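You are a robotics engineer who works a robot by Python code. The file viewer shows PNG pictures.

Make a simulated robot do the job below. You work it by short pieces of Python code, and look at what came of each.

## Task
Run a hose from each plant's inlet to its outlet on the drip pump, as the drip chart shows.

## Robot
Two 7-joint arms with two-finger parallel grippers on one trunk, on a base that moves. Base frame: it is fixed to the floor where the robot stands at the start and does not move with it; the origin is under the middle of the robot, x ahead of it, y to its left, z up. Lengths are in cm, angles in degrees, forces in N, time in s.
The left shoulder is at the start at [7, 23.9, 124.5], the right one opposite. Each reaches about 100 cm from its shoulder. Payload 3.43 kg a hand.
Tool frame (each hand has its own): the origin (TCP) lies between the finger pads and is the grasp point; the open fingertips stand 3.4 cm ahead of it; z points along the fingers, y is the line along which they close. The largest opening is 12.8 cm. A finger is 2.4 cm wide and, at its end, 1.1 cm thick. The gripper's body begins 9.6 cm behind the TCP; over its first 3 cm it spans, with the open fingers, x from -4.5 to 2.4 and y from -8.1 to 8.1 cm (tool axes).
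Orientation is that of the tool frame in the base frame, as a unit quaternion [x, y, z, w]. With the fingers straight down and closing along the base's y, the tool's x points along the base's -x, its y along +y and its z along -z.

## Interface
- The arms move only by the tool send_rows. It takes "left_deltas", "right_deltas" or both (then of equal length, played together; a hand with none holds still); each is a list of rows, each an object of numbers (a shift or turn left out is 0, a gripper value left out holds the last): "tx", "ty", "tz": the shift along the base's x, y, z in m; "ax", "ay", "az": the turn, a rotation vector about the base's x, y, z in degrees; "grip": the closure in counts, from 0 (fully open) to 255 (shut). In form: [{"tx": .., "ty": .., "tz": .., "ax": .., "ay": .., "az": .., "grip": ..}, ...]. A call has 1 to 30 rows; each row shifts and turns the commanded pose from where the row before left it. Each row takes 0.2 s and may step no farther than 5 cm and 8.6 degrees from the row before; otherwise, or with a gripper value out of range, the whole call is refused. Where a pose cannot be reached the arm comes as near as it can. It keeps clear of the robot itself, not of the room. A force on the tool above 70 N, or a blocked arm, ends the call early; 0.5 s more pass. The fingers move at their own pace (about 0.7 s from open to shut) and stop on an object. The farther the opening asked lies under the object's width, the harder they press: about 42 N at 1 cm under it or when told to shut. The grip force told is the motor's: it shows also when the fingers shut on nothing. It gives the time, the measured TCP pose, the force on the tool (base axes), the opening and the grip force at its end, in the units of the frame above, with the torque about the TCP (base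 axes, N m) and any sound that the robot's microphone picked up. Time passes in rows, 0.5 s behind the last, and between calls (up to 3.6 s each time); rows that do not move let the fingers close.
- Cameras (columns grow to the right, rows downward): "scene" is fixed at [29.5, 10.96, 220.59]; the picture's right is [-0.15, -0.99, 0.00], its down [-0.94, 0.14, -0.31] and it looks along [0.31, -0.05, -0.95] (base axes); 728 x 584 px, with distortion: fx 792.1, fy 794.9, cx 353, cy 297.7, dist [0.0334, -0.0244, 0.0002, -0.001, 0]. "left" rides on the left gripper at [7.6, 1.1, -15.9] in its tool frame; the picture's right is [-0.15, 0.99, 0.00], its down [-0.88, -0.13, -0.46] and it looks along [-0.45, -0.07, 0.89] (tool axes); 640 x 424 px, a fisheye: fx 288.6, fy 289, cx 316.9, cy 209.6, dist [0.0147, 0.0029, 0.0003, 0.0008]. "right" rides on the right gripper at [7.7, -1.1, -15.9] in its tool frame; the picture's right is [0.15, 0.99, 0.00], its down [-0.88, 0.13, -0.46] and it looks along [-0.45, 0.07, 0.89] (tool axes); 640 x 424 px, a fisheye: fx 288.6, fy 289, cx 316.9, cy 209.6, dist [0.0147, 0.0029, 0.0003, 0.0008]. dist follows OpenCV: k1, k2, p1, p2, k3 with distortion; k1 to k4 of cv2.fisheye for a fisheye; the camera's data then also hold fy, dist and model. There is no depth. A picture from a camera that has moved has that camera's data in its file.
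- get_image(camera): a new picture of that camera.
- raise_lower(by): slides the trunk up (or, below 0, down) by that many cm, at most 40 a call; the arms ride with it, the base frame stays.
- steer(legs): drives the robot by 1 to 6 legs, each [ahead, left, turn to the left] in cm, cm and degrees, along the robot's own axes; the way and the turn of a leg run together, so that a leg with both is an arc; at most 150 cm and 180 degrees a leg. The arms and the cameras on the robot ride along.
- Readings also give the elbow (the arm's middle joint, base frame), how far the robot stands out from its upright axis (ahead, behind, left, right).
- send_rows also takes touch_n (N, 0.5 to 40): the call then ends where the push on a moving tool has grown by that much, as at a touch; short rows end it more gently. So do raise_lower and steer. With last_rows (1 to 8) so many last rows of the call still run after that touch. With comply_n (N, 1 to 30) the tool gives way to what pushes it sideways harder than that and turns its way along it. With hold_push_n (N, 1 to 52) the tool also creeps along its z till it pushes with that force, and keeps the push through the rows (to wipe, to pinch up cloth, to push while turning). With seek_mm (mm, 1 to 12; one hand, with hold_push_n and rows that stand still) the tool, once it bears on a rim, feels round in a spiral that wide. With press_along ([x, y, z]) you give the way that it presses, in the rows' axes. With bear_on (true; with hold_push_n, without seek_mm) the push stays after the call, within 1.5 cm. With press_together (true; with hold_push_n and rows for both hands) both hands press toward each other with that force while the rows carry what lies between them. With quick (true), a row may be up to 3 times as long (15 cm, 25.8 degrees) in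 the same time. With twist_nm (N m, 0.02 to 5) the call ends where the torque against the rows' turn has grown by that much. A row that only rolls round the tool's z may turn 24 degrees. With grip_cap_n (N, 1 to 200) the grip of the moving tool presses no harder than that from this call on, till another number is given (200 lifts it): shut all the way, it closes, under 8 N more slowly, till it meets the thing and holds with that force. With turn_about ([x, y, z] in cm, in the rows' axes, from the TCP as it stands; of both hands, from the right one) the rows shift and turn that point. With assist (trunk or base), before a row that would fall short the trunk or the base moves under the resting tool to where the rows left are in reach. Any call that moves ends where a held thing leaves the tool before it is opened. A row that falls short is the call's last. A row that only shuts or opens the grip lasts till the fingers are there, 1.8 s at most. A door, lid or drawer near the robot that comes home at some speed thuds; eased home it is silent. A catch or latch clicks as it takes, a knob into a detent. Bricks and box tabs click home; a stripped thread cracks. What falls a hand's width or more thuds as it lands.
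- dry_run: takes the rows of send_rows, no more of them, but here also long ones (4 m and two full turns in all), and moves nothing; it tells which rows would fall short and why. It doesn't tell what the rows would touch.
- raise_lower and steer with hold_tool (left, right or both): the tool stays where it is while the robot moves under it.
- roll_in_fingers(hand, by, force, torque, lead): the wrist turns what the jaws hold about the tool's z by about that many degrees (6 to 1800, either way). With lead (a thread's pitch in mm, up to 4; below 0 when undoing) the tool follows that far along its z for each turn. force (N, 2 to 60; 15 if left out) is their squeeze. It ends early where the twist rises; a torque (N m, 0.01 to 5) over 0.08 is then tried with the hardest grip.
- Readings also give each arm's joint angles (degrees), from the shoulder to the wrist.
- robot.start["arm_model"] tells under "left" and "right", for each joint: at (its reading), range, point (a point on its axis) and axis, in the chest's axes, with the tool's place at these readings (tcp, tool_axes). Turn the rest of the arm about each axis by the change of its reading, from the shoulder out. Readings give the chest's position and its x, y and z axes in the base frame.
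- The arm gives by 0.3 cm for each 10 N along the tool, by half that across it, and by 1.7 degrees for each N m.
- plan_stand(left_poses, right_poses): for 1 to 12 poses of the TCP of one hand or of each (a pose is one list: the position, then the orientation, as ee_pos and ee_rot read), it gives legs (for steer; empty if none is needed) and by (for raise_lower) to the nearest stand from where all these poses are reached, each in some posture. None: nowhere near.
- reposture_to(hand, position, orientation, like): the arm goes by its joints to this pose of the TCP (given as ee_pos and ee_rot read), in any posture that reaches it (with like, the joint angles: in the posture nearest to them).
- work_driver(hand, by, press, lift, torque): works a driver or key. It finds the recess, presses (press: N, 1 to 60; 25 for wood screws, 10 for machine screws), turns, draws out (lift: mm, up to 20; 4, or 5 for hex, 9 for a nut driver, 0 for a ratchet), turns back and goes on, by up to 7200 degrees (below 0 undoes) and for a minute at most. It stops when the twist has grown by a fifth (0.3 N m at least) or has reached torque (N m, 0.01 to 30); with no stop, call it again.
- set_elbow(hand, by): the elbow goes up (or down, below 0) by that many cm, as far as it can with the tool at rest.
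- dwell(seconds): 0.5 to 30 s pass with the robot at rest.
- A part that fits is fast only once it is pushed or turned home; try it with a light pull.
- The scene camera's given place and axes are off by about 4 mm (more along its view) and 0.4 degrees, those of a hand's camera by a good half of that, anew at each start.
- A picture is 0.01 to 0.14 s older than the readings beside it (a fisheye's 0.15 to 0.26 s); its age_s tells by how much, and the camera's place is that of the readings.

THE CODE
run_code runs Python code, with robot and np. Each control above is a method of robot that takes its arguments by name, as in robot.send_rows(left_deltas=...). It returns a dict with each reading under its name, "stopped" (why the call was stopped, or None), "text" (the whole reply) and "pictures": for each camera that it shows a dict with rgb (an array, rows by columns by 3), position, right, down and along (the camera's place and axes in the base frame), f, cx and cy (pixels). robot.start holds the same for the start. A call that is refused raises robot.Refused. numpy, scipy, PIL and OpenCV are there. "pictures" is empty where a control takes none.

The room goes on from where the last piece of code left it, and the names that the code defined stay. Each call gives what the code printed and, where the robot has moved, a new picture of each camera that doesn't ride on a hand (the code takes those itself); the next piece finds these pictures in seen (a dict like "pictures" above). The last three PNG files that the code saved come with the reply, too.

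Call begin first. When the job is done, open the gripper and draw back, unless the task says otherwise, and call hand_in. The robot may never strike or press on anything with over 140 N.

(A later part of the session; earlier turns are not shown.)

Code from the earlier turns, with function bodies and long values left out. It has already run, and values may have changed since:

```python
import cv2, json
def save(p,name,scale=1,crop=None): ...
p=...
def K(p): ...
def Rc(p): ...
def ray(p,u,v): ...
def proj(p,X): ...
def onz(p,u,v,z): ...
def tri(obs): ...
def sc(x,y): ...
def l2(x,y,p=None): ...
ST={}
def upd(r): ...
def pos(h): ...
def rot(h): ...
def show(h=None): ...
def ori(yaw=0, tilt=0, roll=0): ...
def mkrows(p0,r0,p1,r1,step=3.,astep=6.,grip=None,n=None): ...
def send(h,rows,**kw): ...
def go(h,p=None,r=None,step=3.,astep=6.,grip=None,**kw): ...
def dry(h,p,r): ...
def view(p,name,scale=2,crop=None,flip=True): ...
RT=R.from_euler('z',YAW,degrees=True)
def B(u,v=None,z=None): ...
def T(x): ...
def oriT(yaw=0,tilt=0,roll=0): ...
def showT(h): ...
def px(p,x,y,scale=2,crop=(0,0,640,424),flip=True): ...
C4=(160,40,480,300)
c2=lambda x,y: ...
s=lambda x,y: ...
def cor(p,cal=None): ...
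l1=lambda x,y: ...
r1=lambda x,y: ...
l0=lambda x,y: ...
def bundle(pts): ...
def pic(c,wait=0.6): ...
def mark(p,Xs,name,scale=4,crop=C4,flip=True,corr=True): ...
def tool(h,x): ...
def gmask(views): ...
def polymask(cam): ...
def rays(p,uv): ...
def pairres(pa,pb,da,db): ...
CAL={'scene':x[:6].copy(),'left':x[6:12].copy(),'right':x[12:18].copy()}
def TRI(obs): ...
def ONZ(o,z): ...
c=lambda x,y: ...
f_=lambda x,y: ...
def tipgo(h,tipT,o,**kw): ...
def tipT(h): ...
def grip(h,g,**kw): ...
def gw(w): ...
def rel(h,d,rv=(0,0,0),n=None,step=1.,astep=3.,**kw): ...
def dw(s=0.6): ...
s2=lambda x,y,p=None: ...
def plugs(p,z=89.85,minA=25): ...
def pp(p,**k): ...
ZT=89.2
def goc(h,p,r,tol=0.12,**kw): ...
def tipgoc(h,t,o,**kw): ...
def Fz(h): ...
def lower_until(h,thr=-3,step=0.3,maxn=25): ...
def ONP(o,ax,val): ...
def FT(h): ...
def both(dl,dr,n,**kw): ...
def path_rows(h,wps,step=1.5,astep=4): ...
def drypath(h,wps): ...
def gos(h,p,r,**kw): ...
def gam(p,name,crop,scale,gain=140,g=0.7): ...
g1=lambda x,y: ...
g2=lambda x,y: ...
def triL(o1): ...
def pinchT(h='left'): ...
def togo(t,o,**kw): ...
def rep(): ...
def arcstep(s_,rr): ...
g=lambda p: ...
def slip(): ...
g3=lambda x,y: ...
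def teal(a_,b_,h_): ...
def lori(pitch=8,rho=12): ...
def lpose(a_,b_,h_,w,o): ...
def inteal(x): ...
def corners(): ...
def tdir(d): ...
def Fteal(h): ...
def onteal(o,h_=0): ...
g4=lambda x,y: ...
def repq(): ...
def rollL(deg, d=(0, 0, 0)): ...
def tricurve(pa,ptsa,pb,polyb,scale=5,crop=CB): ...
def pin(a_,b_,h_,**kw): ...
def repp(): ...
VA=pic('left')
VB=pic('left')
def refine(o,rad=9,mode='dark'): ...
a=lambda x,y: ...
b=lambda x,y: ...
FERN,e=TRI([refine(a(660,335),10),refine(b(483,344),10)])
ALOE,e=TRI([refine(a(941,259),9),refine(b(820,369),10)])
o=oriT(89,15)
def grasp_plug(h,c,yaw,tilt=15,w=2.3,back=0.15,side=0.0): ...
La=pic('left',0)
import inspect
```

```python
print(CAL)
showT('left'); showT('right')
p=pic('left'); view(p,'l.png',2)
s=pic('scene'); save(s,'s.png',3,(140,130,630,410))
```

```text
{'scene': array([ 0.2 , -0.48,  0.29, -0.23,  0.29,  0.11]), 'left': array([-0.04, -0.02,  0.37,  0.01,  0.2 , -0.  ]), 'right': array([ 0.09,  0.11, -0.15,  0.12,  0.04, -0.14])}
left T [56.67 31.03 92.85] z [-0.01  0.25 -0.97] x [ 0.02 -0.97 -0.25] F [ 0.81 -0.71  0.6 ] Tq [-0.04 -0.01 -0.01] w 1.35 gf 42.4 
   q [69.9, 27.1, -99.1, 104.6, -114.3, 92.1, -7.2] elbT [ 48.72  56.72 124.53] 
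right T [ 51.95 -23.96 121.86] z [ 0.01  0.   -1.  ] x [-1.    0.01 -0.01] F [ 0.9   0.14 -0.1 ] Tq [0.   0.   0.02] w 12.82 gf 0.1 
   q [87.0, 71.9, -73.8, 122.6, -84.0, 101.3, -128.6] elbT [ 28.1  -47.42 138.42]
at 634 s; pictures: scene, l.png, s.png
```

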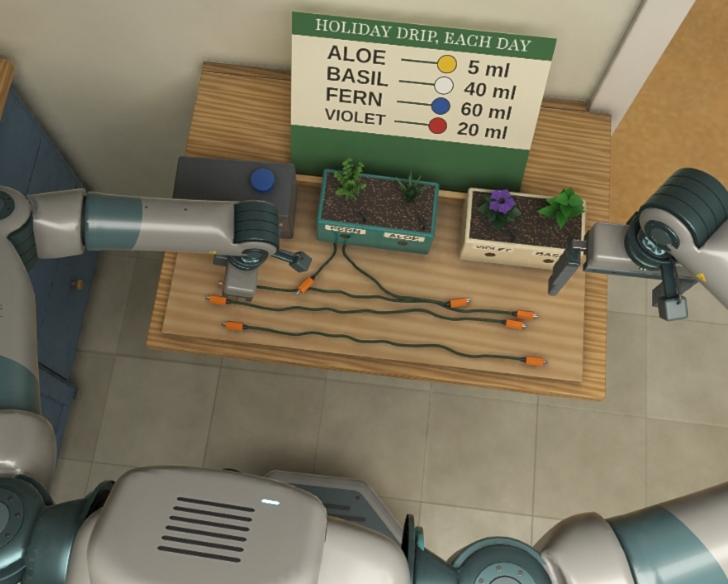

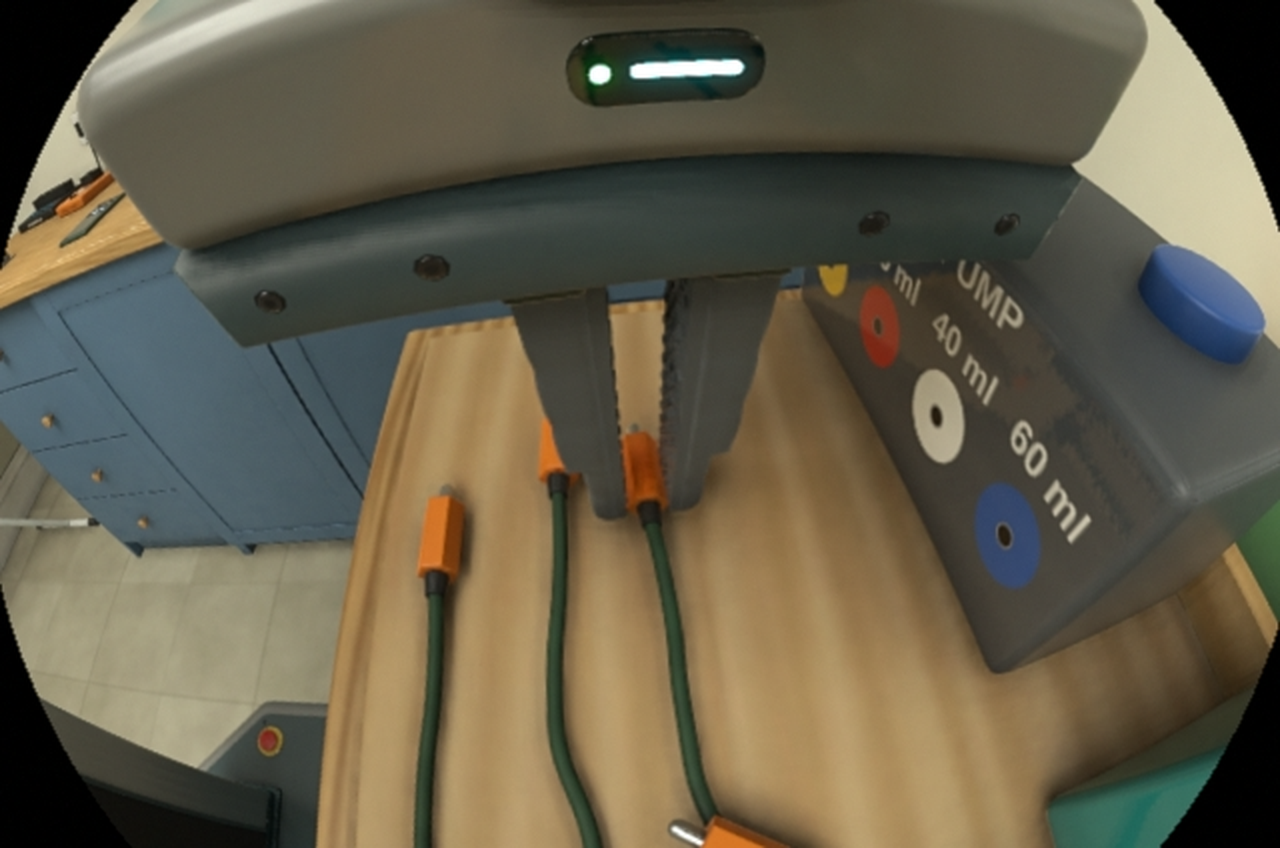

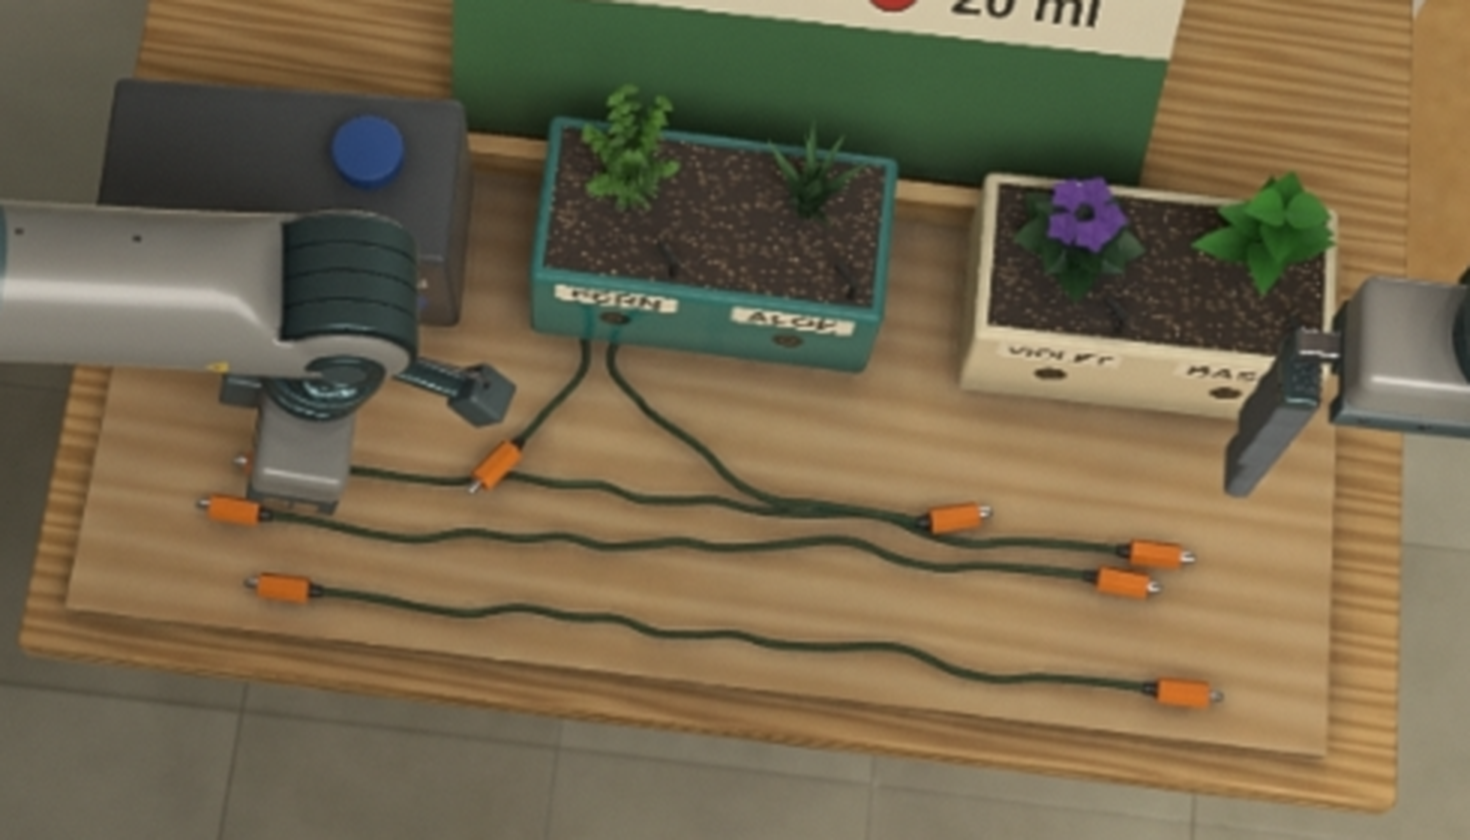

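```python
LG=p
CG=(260,120,380,230)
view(LG,'l.png',10,CG)
def intool(p,XT): 
    P,Rr=p['tcp']; return Rr.inv().apply(B(*XT)-P)
X=ONZ(px(LG,575,180,10,CG),89.85); print(X,intool(LG,X))
pp(LG)
print(tipT('left'))
```

```text
[56.72 34.35 89.85] [-2.44 -0.14  3.74]
{'c': array([57.63, 19.83, 89.85]), 'ang': np.float64(157.0), 'size': array([1.59, 0.62]), 'A': 296, 'px': array([273.56,   4.64])}
{'c': array([49.55, 30.27, 89.85]), 'ang': np.float64(91.7), 'size': array([3.01, 1.32]), 'A': 645, 'px': array([419.23, 155.37])}
{'c': array([56.71, 32.29, 89.85]), 'ang': np.float64(87.2), 'size': array([2.98, 1.17]), 'A': 548, 'px': array([319.12, 189.89])}
{'c': array([53.4 , 33.38, 89.85]), 'ang': np.float64(92.5), 'size': array([2.47, 0.65]), 'A': 193, 'px': array([365.44, 196.45])}
{'c': array([68.74, 38.77, 89.85]), 'ang': np.float64(67.8), 'size': array([5.5 , 1.59]), 'A': 481, 'px': array([199.43, 260.35])}
[56.64 31.9  89.56]
at 634 s; pictures: l.png
```

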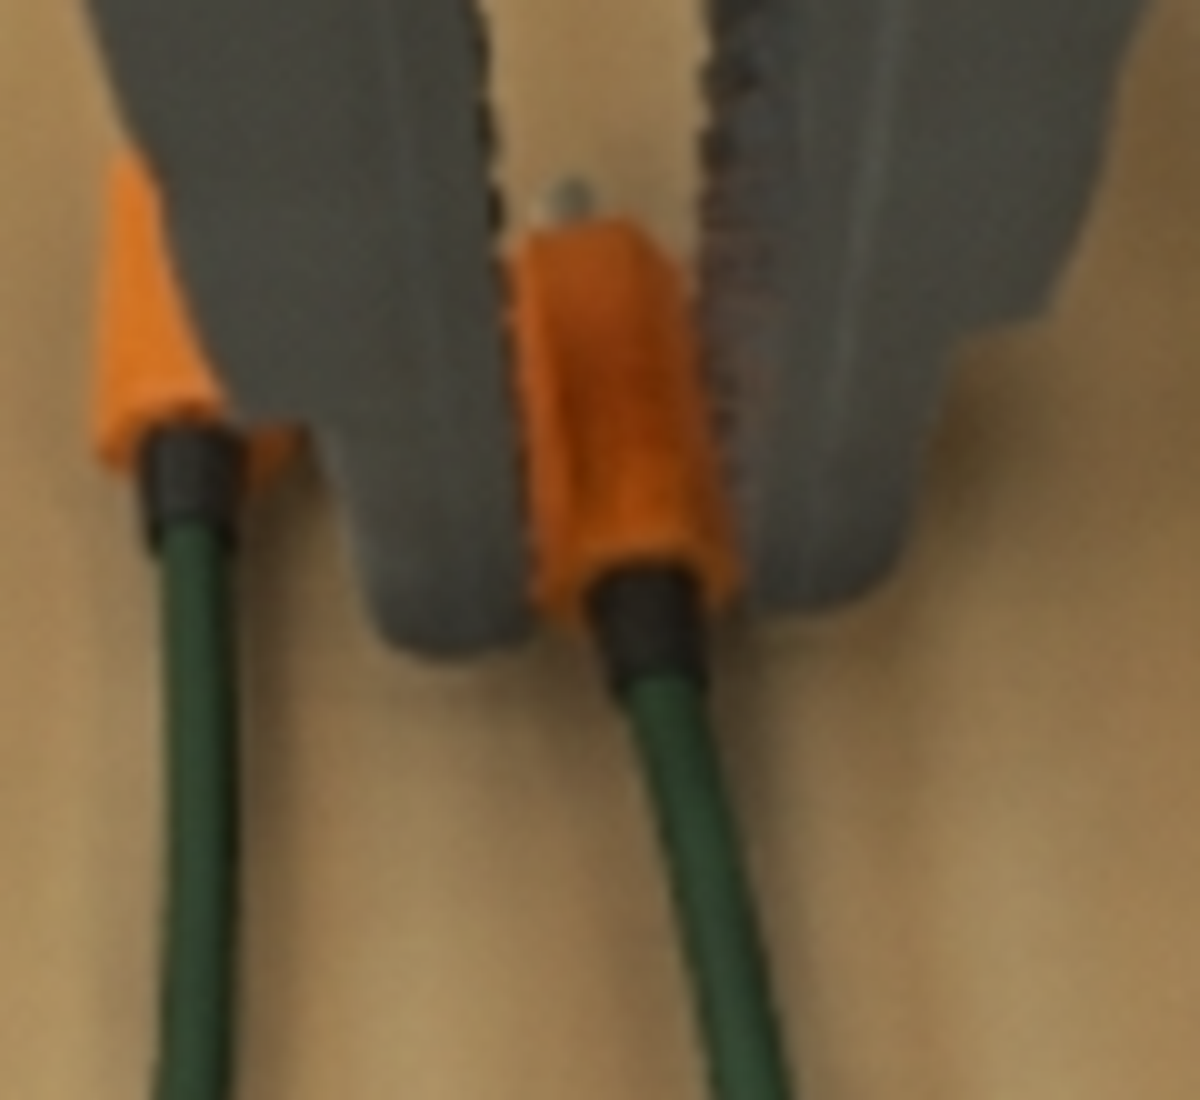

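```python
h='left'
rel(h,(0,0,1.8),step=0.6)
rel(h,(-4,0,0),step=0.7)
tipgo(h,(50.5,26,91.5),oriT(70,15),step=0.8,astep=3)
dw(0.6); showT(h)
p=pic('left'); view(p,'l.png',2)
s=pic('scene'); save(s,'s.png',3,(140,130,630,410))
```

```text
left T [50.17 24.99 95.04] z [ 0.09  0.25 -0.97] x [-0.33 -0.91 -0.26] F [-0.63  0.04 -0.2 ] Tq [0.03 0.02 0.02] w 1.35 gf 42.0 
   q [70.9, 21.0, -102.8, 116.8, -117.9, 96.1, -10.2] elbT [ 50.1   52.66 124.33]
at 641 s; pictures: scene, l.png, s.png
```

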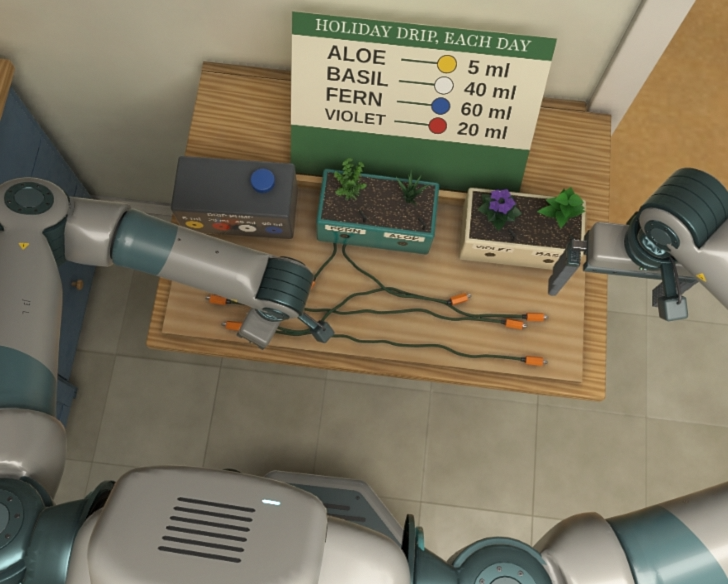

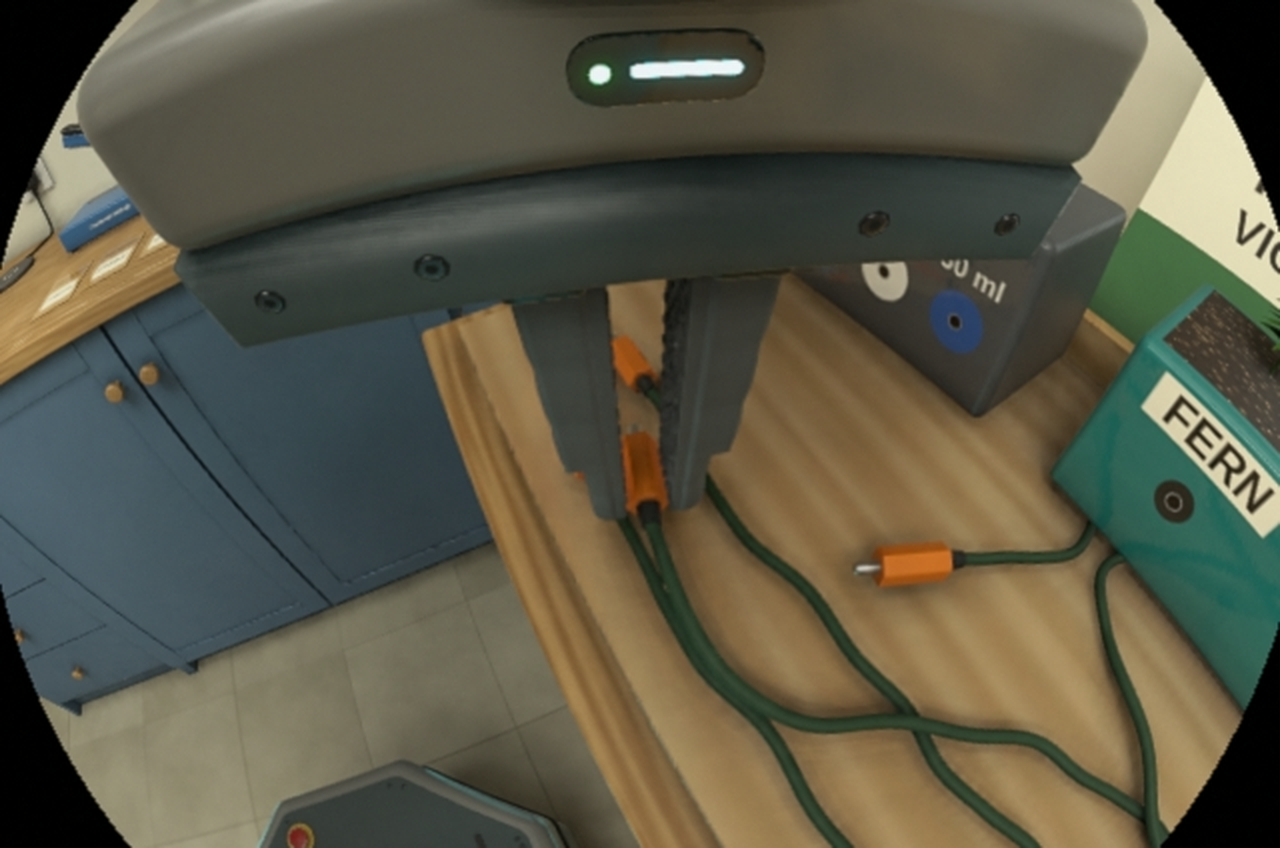

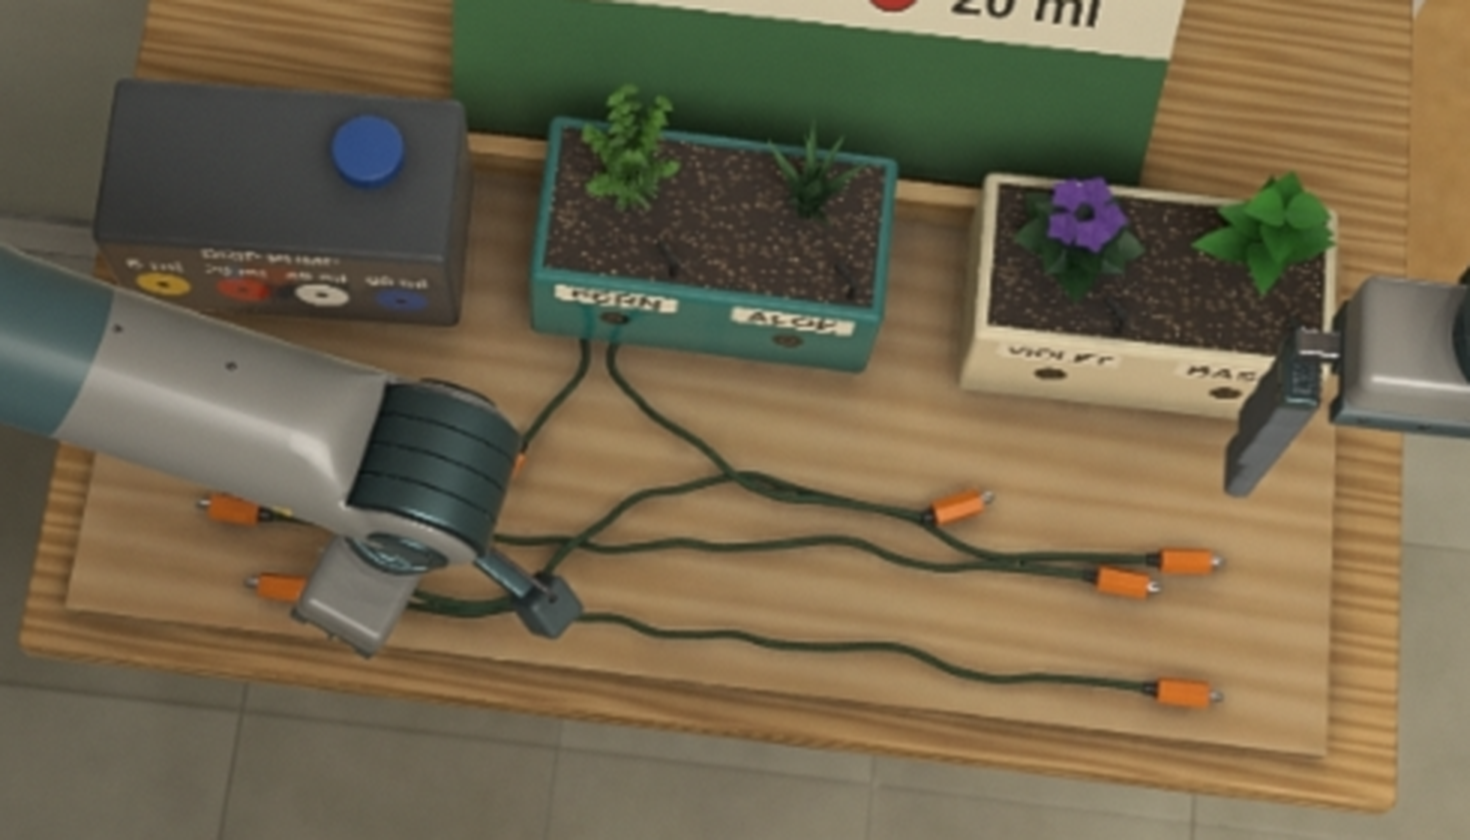

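```python
wps=[((52,18,96),oriT(40,15)),((55,9,96),oriT(10,15)),((59,3.3,94),oriT(0,15))]
print(drypath(h,wps))
```

```text
every row is in reach
at 641 s; pictures: scene
```

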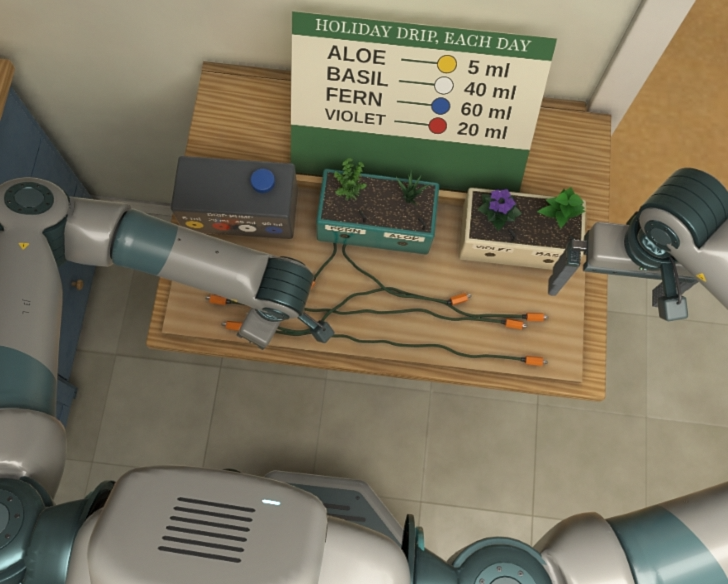

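```python
send(h,path_rows(h,wps,1.0,3)); dw(0.6); showT(h)
A1=pic('left'); view(A1,'l.png',2)
s=pic('scene'); save(s,'s.png',3,(140,130,630,410))
```

```text
left T [58.12  3.37 97.1 ] z [ 0.26 -0.   -0.97] x [-0.97  0.01 -0.26] F [ 0.77  0.21 -0.4 ] Tq [-0.01 -0.   -0.01] w 1.35 gf 42.1 
   q [79.3, -1.3, -106.7, 94.7, -117.8, 77.6, -77.2] elbT [ 53.45  36.23 129.45]
at 649 s; pictures: scene, l.png, s.png
```

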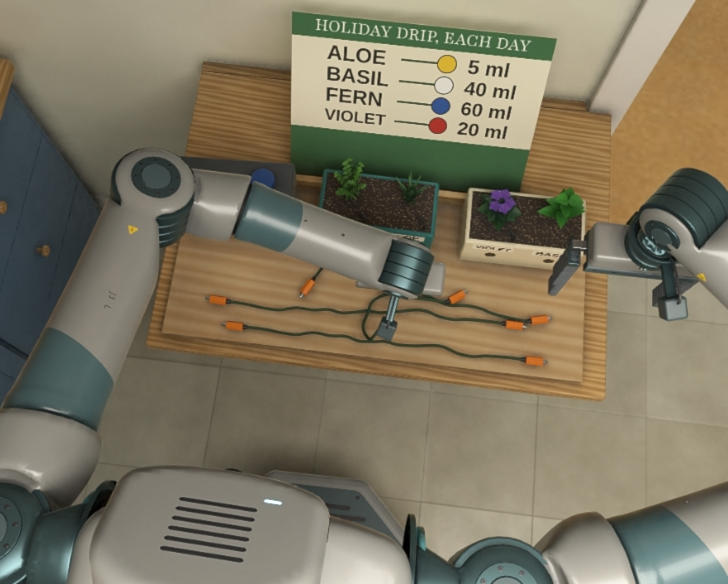

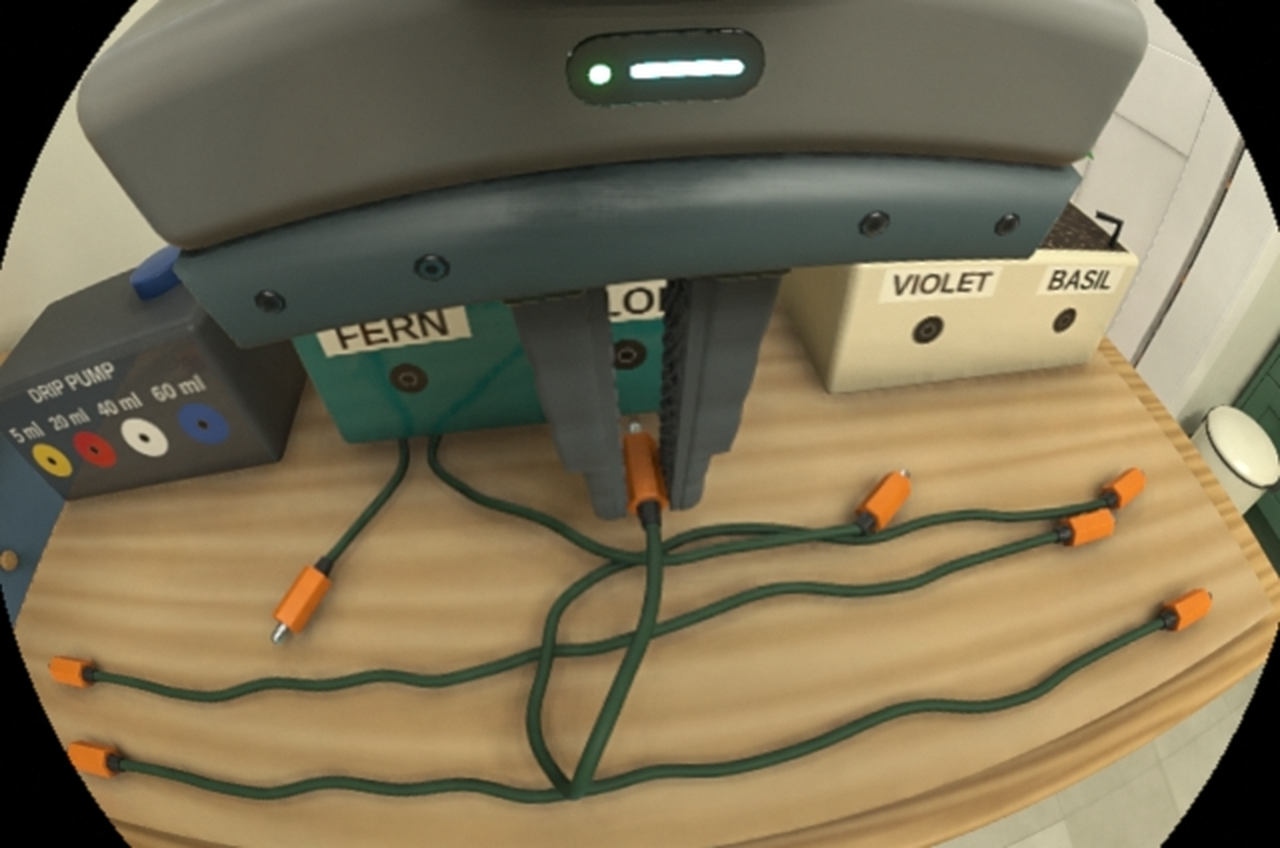

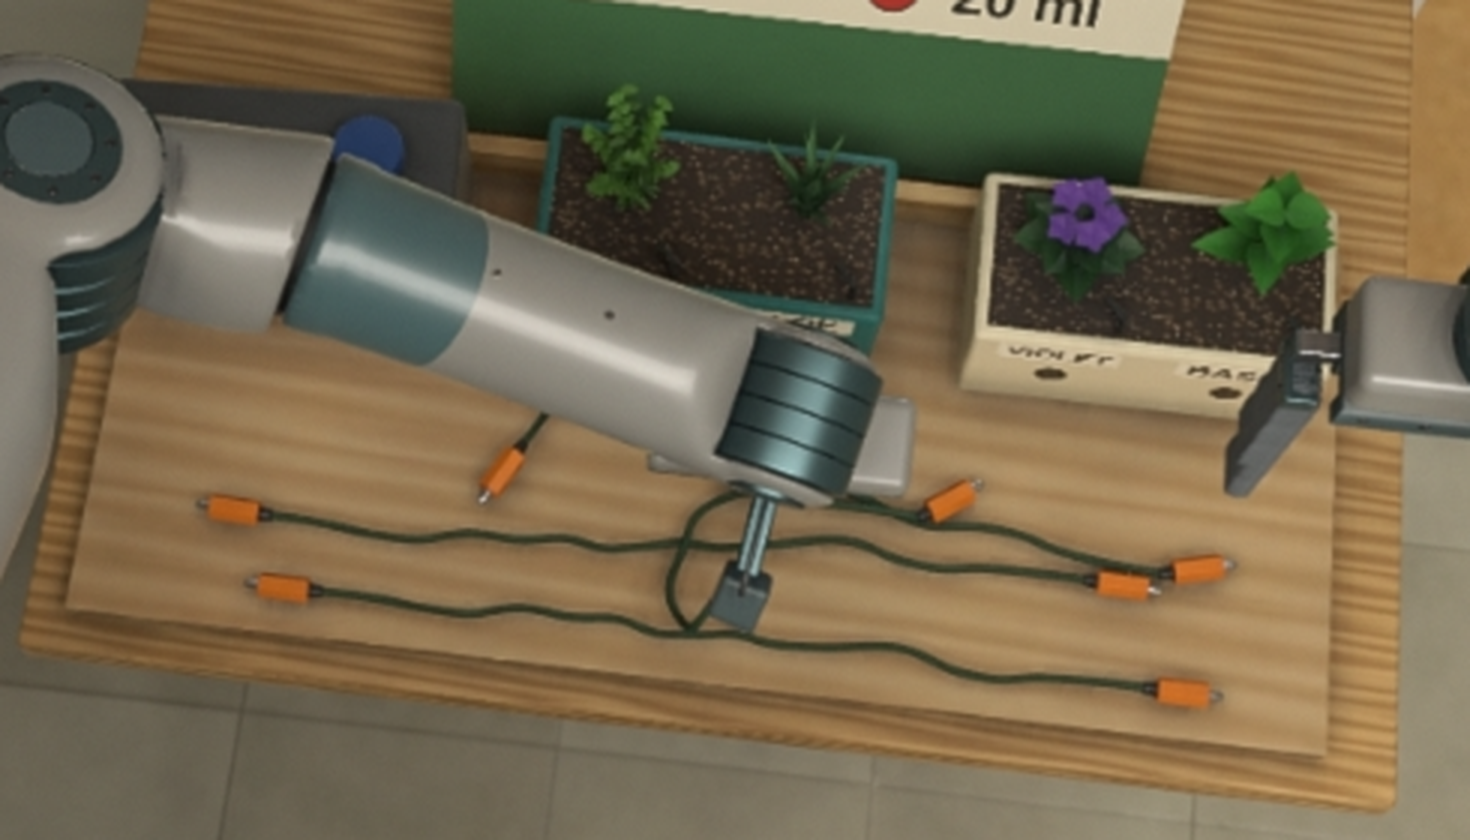

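```python
TP={'left':np.array([-2.40,-0.12,3.72])}
def ptip(h): return T(tool(h,TP[h]))
def pgo(h,X,o=None,c=True,**kw):
    o=rot(h) if o is None else o
    P=B(*X)-o.apply(TP[h])
    return (goc if c else go)(h,P,o,**kw)
ob=refine(px(A1,627,355),rad=9); print(ONP(ob,0,66.24),ALOE)
pgo(h,np.array(ALOE)+[-1.2,0,0],oriT(0,15),step=0.6); dw(0.6); print(ptip(h))
A2=pic('left'); 
CT=(280,160,360,240)
mark(A2,[tool(h,TP[h]),B(*ALOE)],'l.png',12,CT)
```

```text
[66.24  3.13 93.55] [66.24  3.26 93.43]
[65.05  3.34 93.55]
at 654 s; pictures: scene, l.png
```

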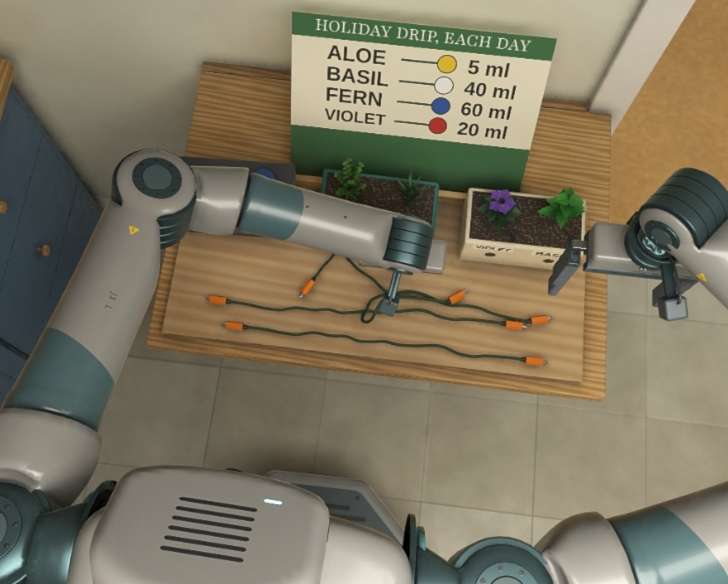

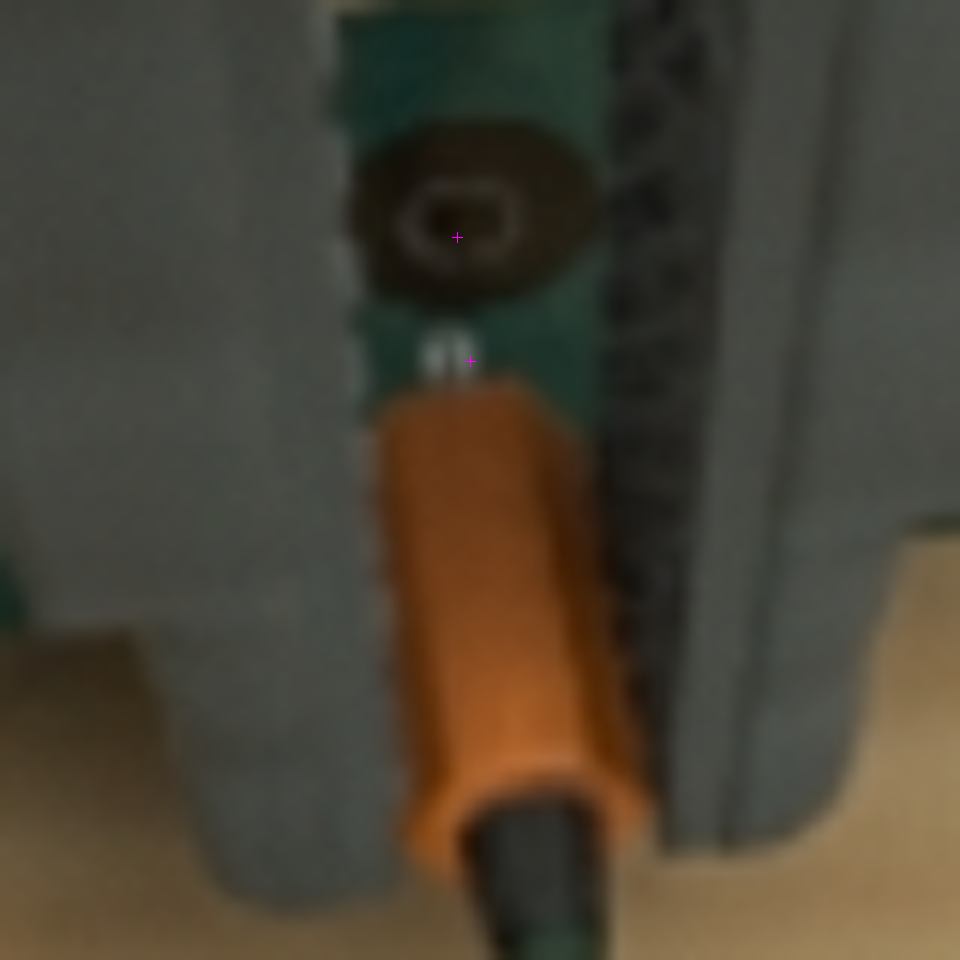

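```python
Xt=ONZ(px(A2,448,360,12,CT),ptip(h)[2]); print(Xt,intool(A2,Xt))
Xs=ONP(px(A2,465,217,12,CT),0,66.24); print(Xs)
TP[h]=intool(A2,Xt)
d=Xs-ptip(h); print(d)
rel(h,(0,d[1],d[2]),n=2); dw(0.6); print(ptip(h),FT(h))
r=rel(h,(2.2,0,0),step=0.15,touch_n=4); print(r['text']); dw(0.5); print(ptip(h),FT(h))
A3=pic('left'); mark(A3,[tool(h,TP[h]),B(*Xs)],'l.png',12,CT)
```

```text
[65.08  3.47 93.55] [-2.44  0.02  3.73]
[66.24  3.21 93.62]
[ 1.16 -0.26  0.07]
[65.18  3.13 93.63] [ 0.17 -0.26  0.2 ]
stopped: stopped in row 9 (left hand): the force on the tool changed by as much as was asked; the commanded pose now lies on the row's line, as far along as the tool got
time_s: 657.3
left_ee_pos: [75.36, -5.05, 96.54]
left_ee_rot: [0.13, 0.983, -0.017, 0.131]
left_force: [0.7, 0.4, 0.9]
left_ft_torque: [0.01, 0.03, 0.0]
left_width: 1.35
left_grip_force: 42.1
left_joint angles: [79.2, -2.0, -106.3, 85.9, -116.0, 74.2, -84.8]
left_elbow: [74.62, 28.61, 129.8]
right_ee_pos: [57.83, -28.39, 121.85]
right_ee_rot: [0.133, 0.991, 0.0, 0.005]
right_force: [-0.5, -0.2, 0.7]
right_ft_torque: [0.01, -0.03, 0.01]
right_width: 12.82
right_grip_force: 0.1
right_joint angles: [87.0, 71.8, -73.7, 122.7, -84.0, 101.3, -128.4]
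right_elbow: [29.03, -44.84, 138.48]
left joints allow a turn about the tool's z of: [90.0, -290.0]
trunk travel left (down, up): [-86.6, 7.4]
robot x, y, heading: [22.48, 22.82, -14.9]
stands out: [60.2, 29.9, 29.9, 71.7]
chest position: [23.03, 22.2, 138.48]
chest axes: [[0.9663, -0.2573, -0.0039], [0.2574, 0.9663, 0.0021], [0.0033, -0.003, 1.0]]
stopped in row 9 (left hand): the force on the tool changed by as much as was asked; the commanded pose now lies on the row's line, as far along as the tool got
[66.16  3.15 93.57] [0.68 1.32 0.2 ]
at 658 s; pictures: scene, l.png
```

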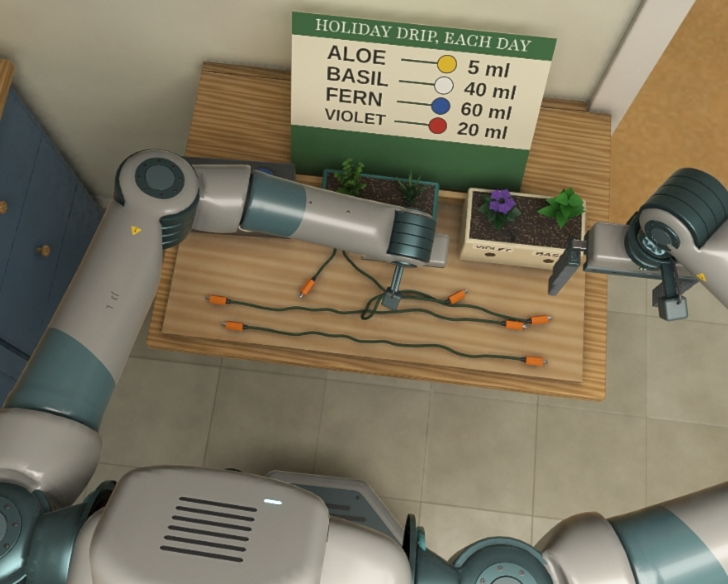

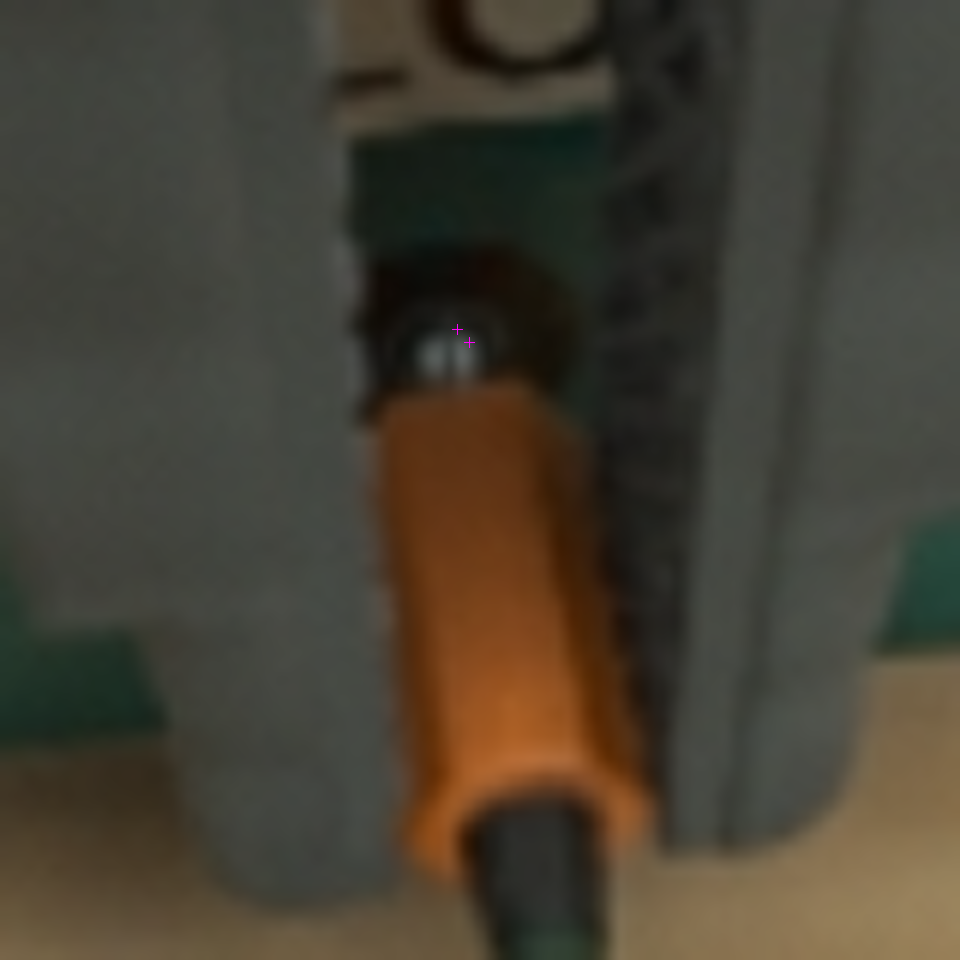

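```python
U=[float(x) for x in RT.apply([1,0,0])]
r=upd(robot.send_rows(left_deltas=[{}]*5,hold_push_n=12,seek_mm=3,press_along=U))
def tx(r): print('\n'.join(l for l in r['text'].split('\n') if not any(l.startswith(k) for k in ('left_','right_','trunk','robot x','stands','chest','left joints','right joints'))))
tx(r); print(ptip(h),FT(h)); dw(0.5); print(ptip(h),FT(h))
A4=pic('left'); mark(A4,[tool(h,TP[h]),B(*Xs)],'l.png',12,CT)
```

```text
time_s: 661.9
the left tool went since the first touch: [0.77, -0.17, 0.12]
heard: snap
stopped in row 5 (left hand): it sank and bears again, or is held from two sides; the commanded pose is now the measured one
[67.19  3.16 93.46] [-4.96  1.88  2.4 ]
[67.19  3.16 93.45] [-3.29  0.67  0.2 ]
at 663 s; pictures: scene, l.png
```

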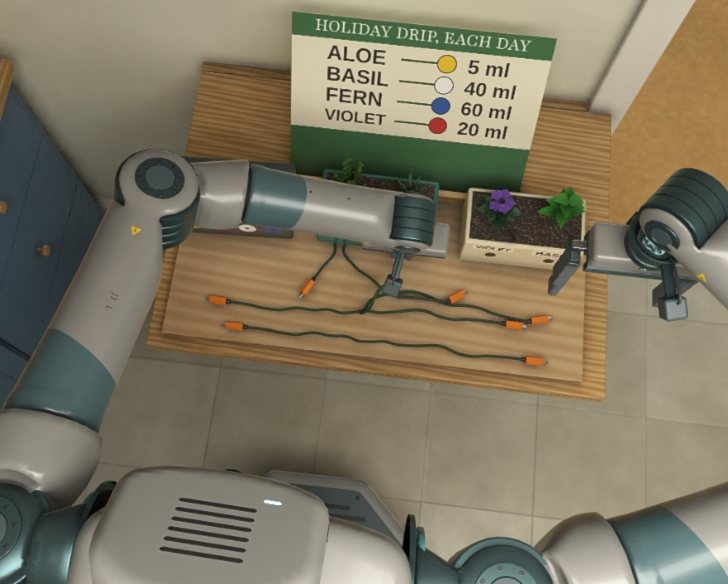

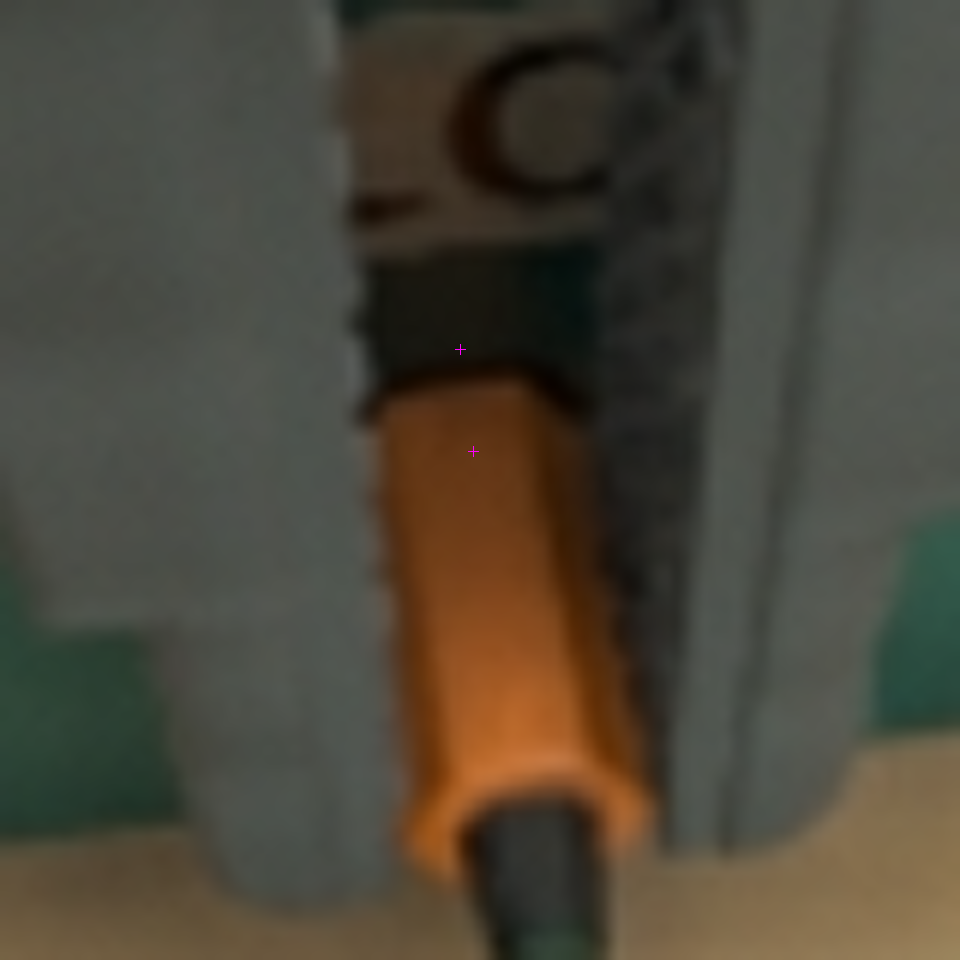

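```python
for i in range(3):
    r=rel(h,(-0.1,0,0),n=2); dw(0.5); print(ptip(h),FT(h), [l for l in r['text'].split('\n') if 'heard' in l])
    if FT(h)[0]>2: break
```

```text
[67.19  3.18 93.46] [ 0.02 -1.24  0.  ] []
[67.19  3.18 93.46] [ 2.31 -0.52  0.9 ] []
at 665 s; pictures: scene
```

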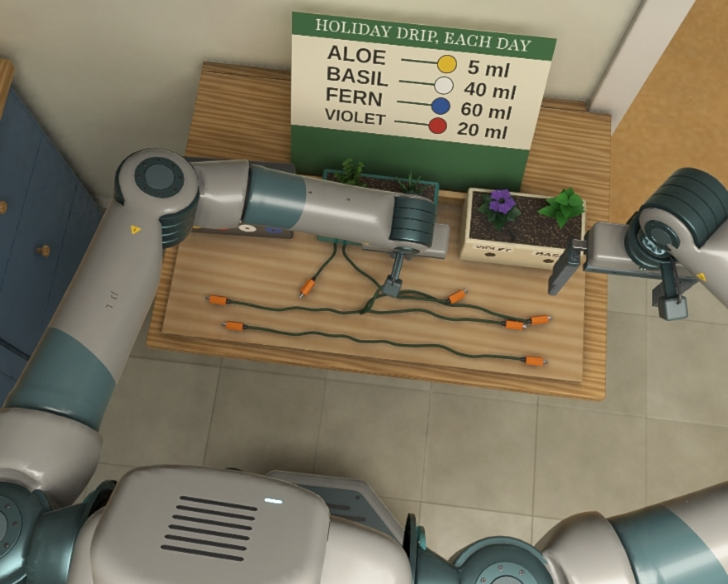

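```python
rel(h,(0.1,0,0),n=2); grip(h,gw(3.0)); dw(0.5)
rel(h,(-1,0,2.5),step=0.6); rel(h,(-4,0,2),step=1)
A5=pic('left'); view(A5,'l0.png',4,C4)
tipgo(h,(56,17,98),oriT(75,0),step=1.5,astep=5); dw(0.6); showT(h)
p=pic('left'); view(p,'l.png',2); pp(p)
s=pic('scene'); save(s,'s.png',3,(140,130,630,410))
```

```text
left T [ 56.05  17.01 101.51] z [ 0.01  0.   -1.  ] x [-0.26 -0.97 -0.  ] F [-0.08  0.29 -0.5 ] Tq [ 0.02  0.01 -0.02] w 3.06 gf 0.0 
   q [76.1, 18.3, -93.7, 107.0, -105.4, 86.3, -15.6] elbT [ 51.99  50.73 128.36] 
{'c': array([66.91,  2.16, 89.85]), 'ang': np.float64(175.3), 'size': array([3.49, 1.62]), 'A': 459, 'px': array([156.82,  67.69])}
{'c': array([57.85, 18.83, 89.85]), 'ang': np.float64(147.5), 'size': array([2.64, 1.6 ]), 'A': 370, 'px': array([307.9 , 173.44])}
{'c': array([49.51, 30.47, 89.85]), 'ang': np.float64(92.0), 'size': array([2.96, 1.43]), 'A': 245, 'px': array([414.82, 234.71])}
at 676 s; pictures: scene, l0.png, l.png, s.png
```

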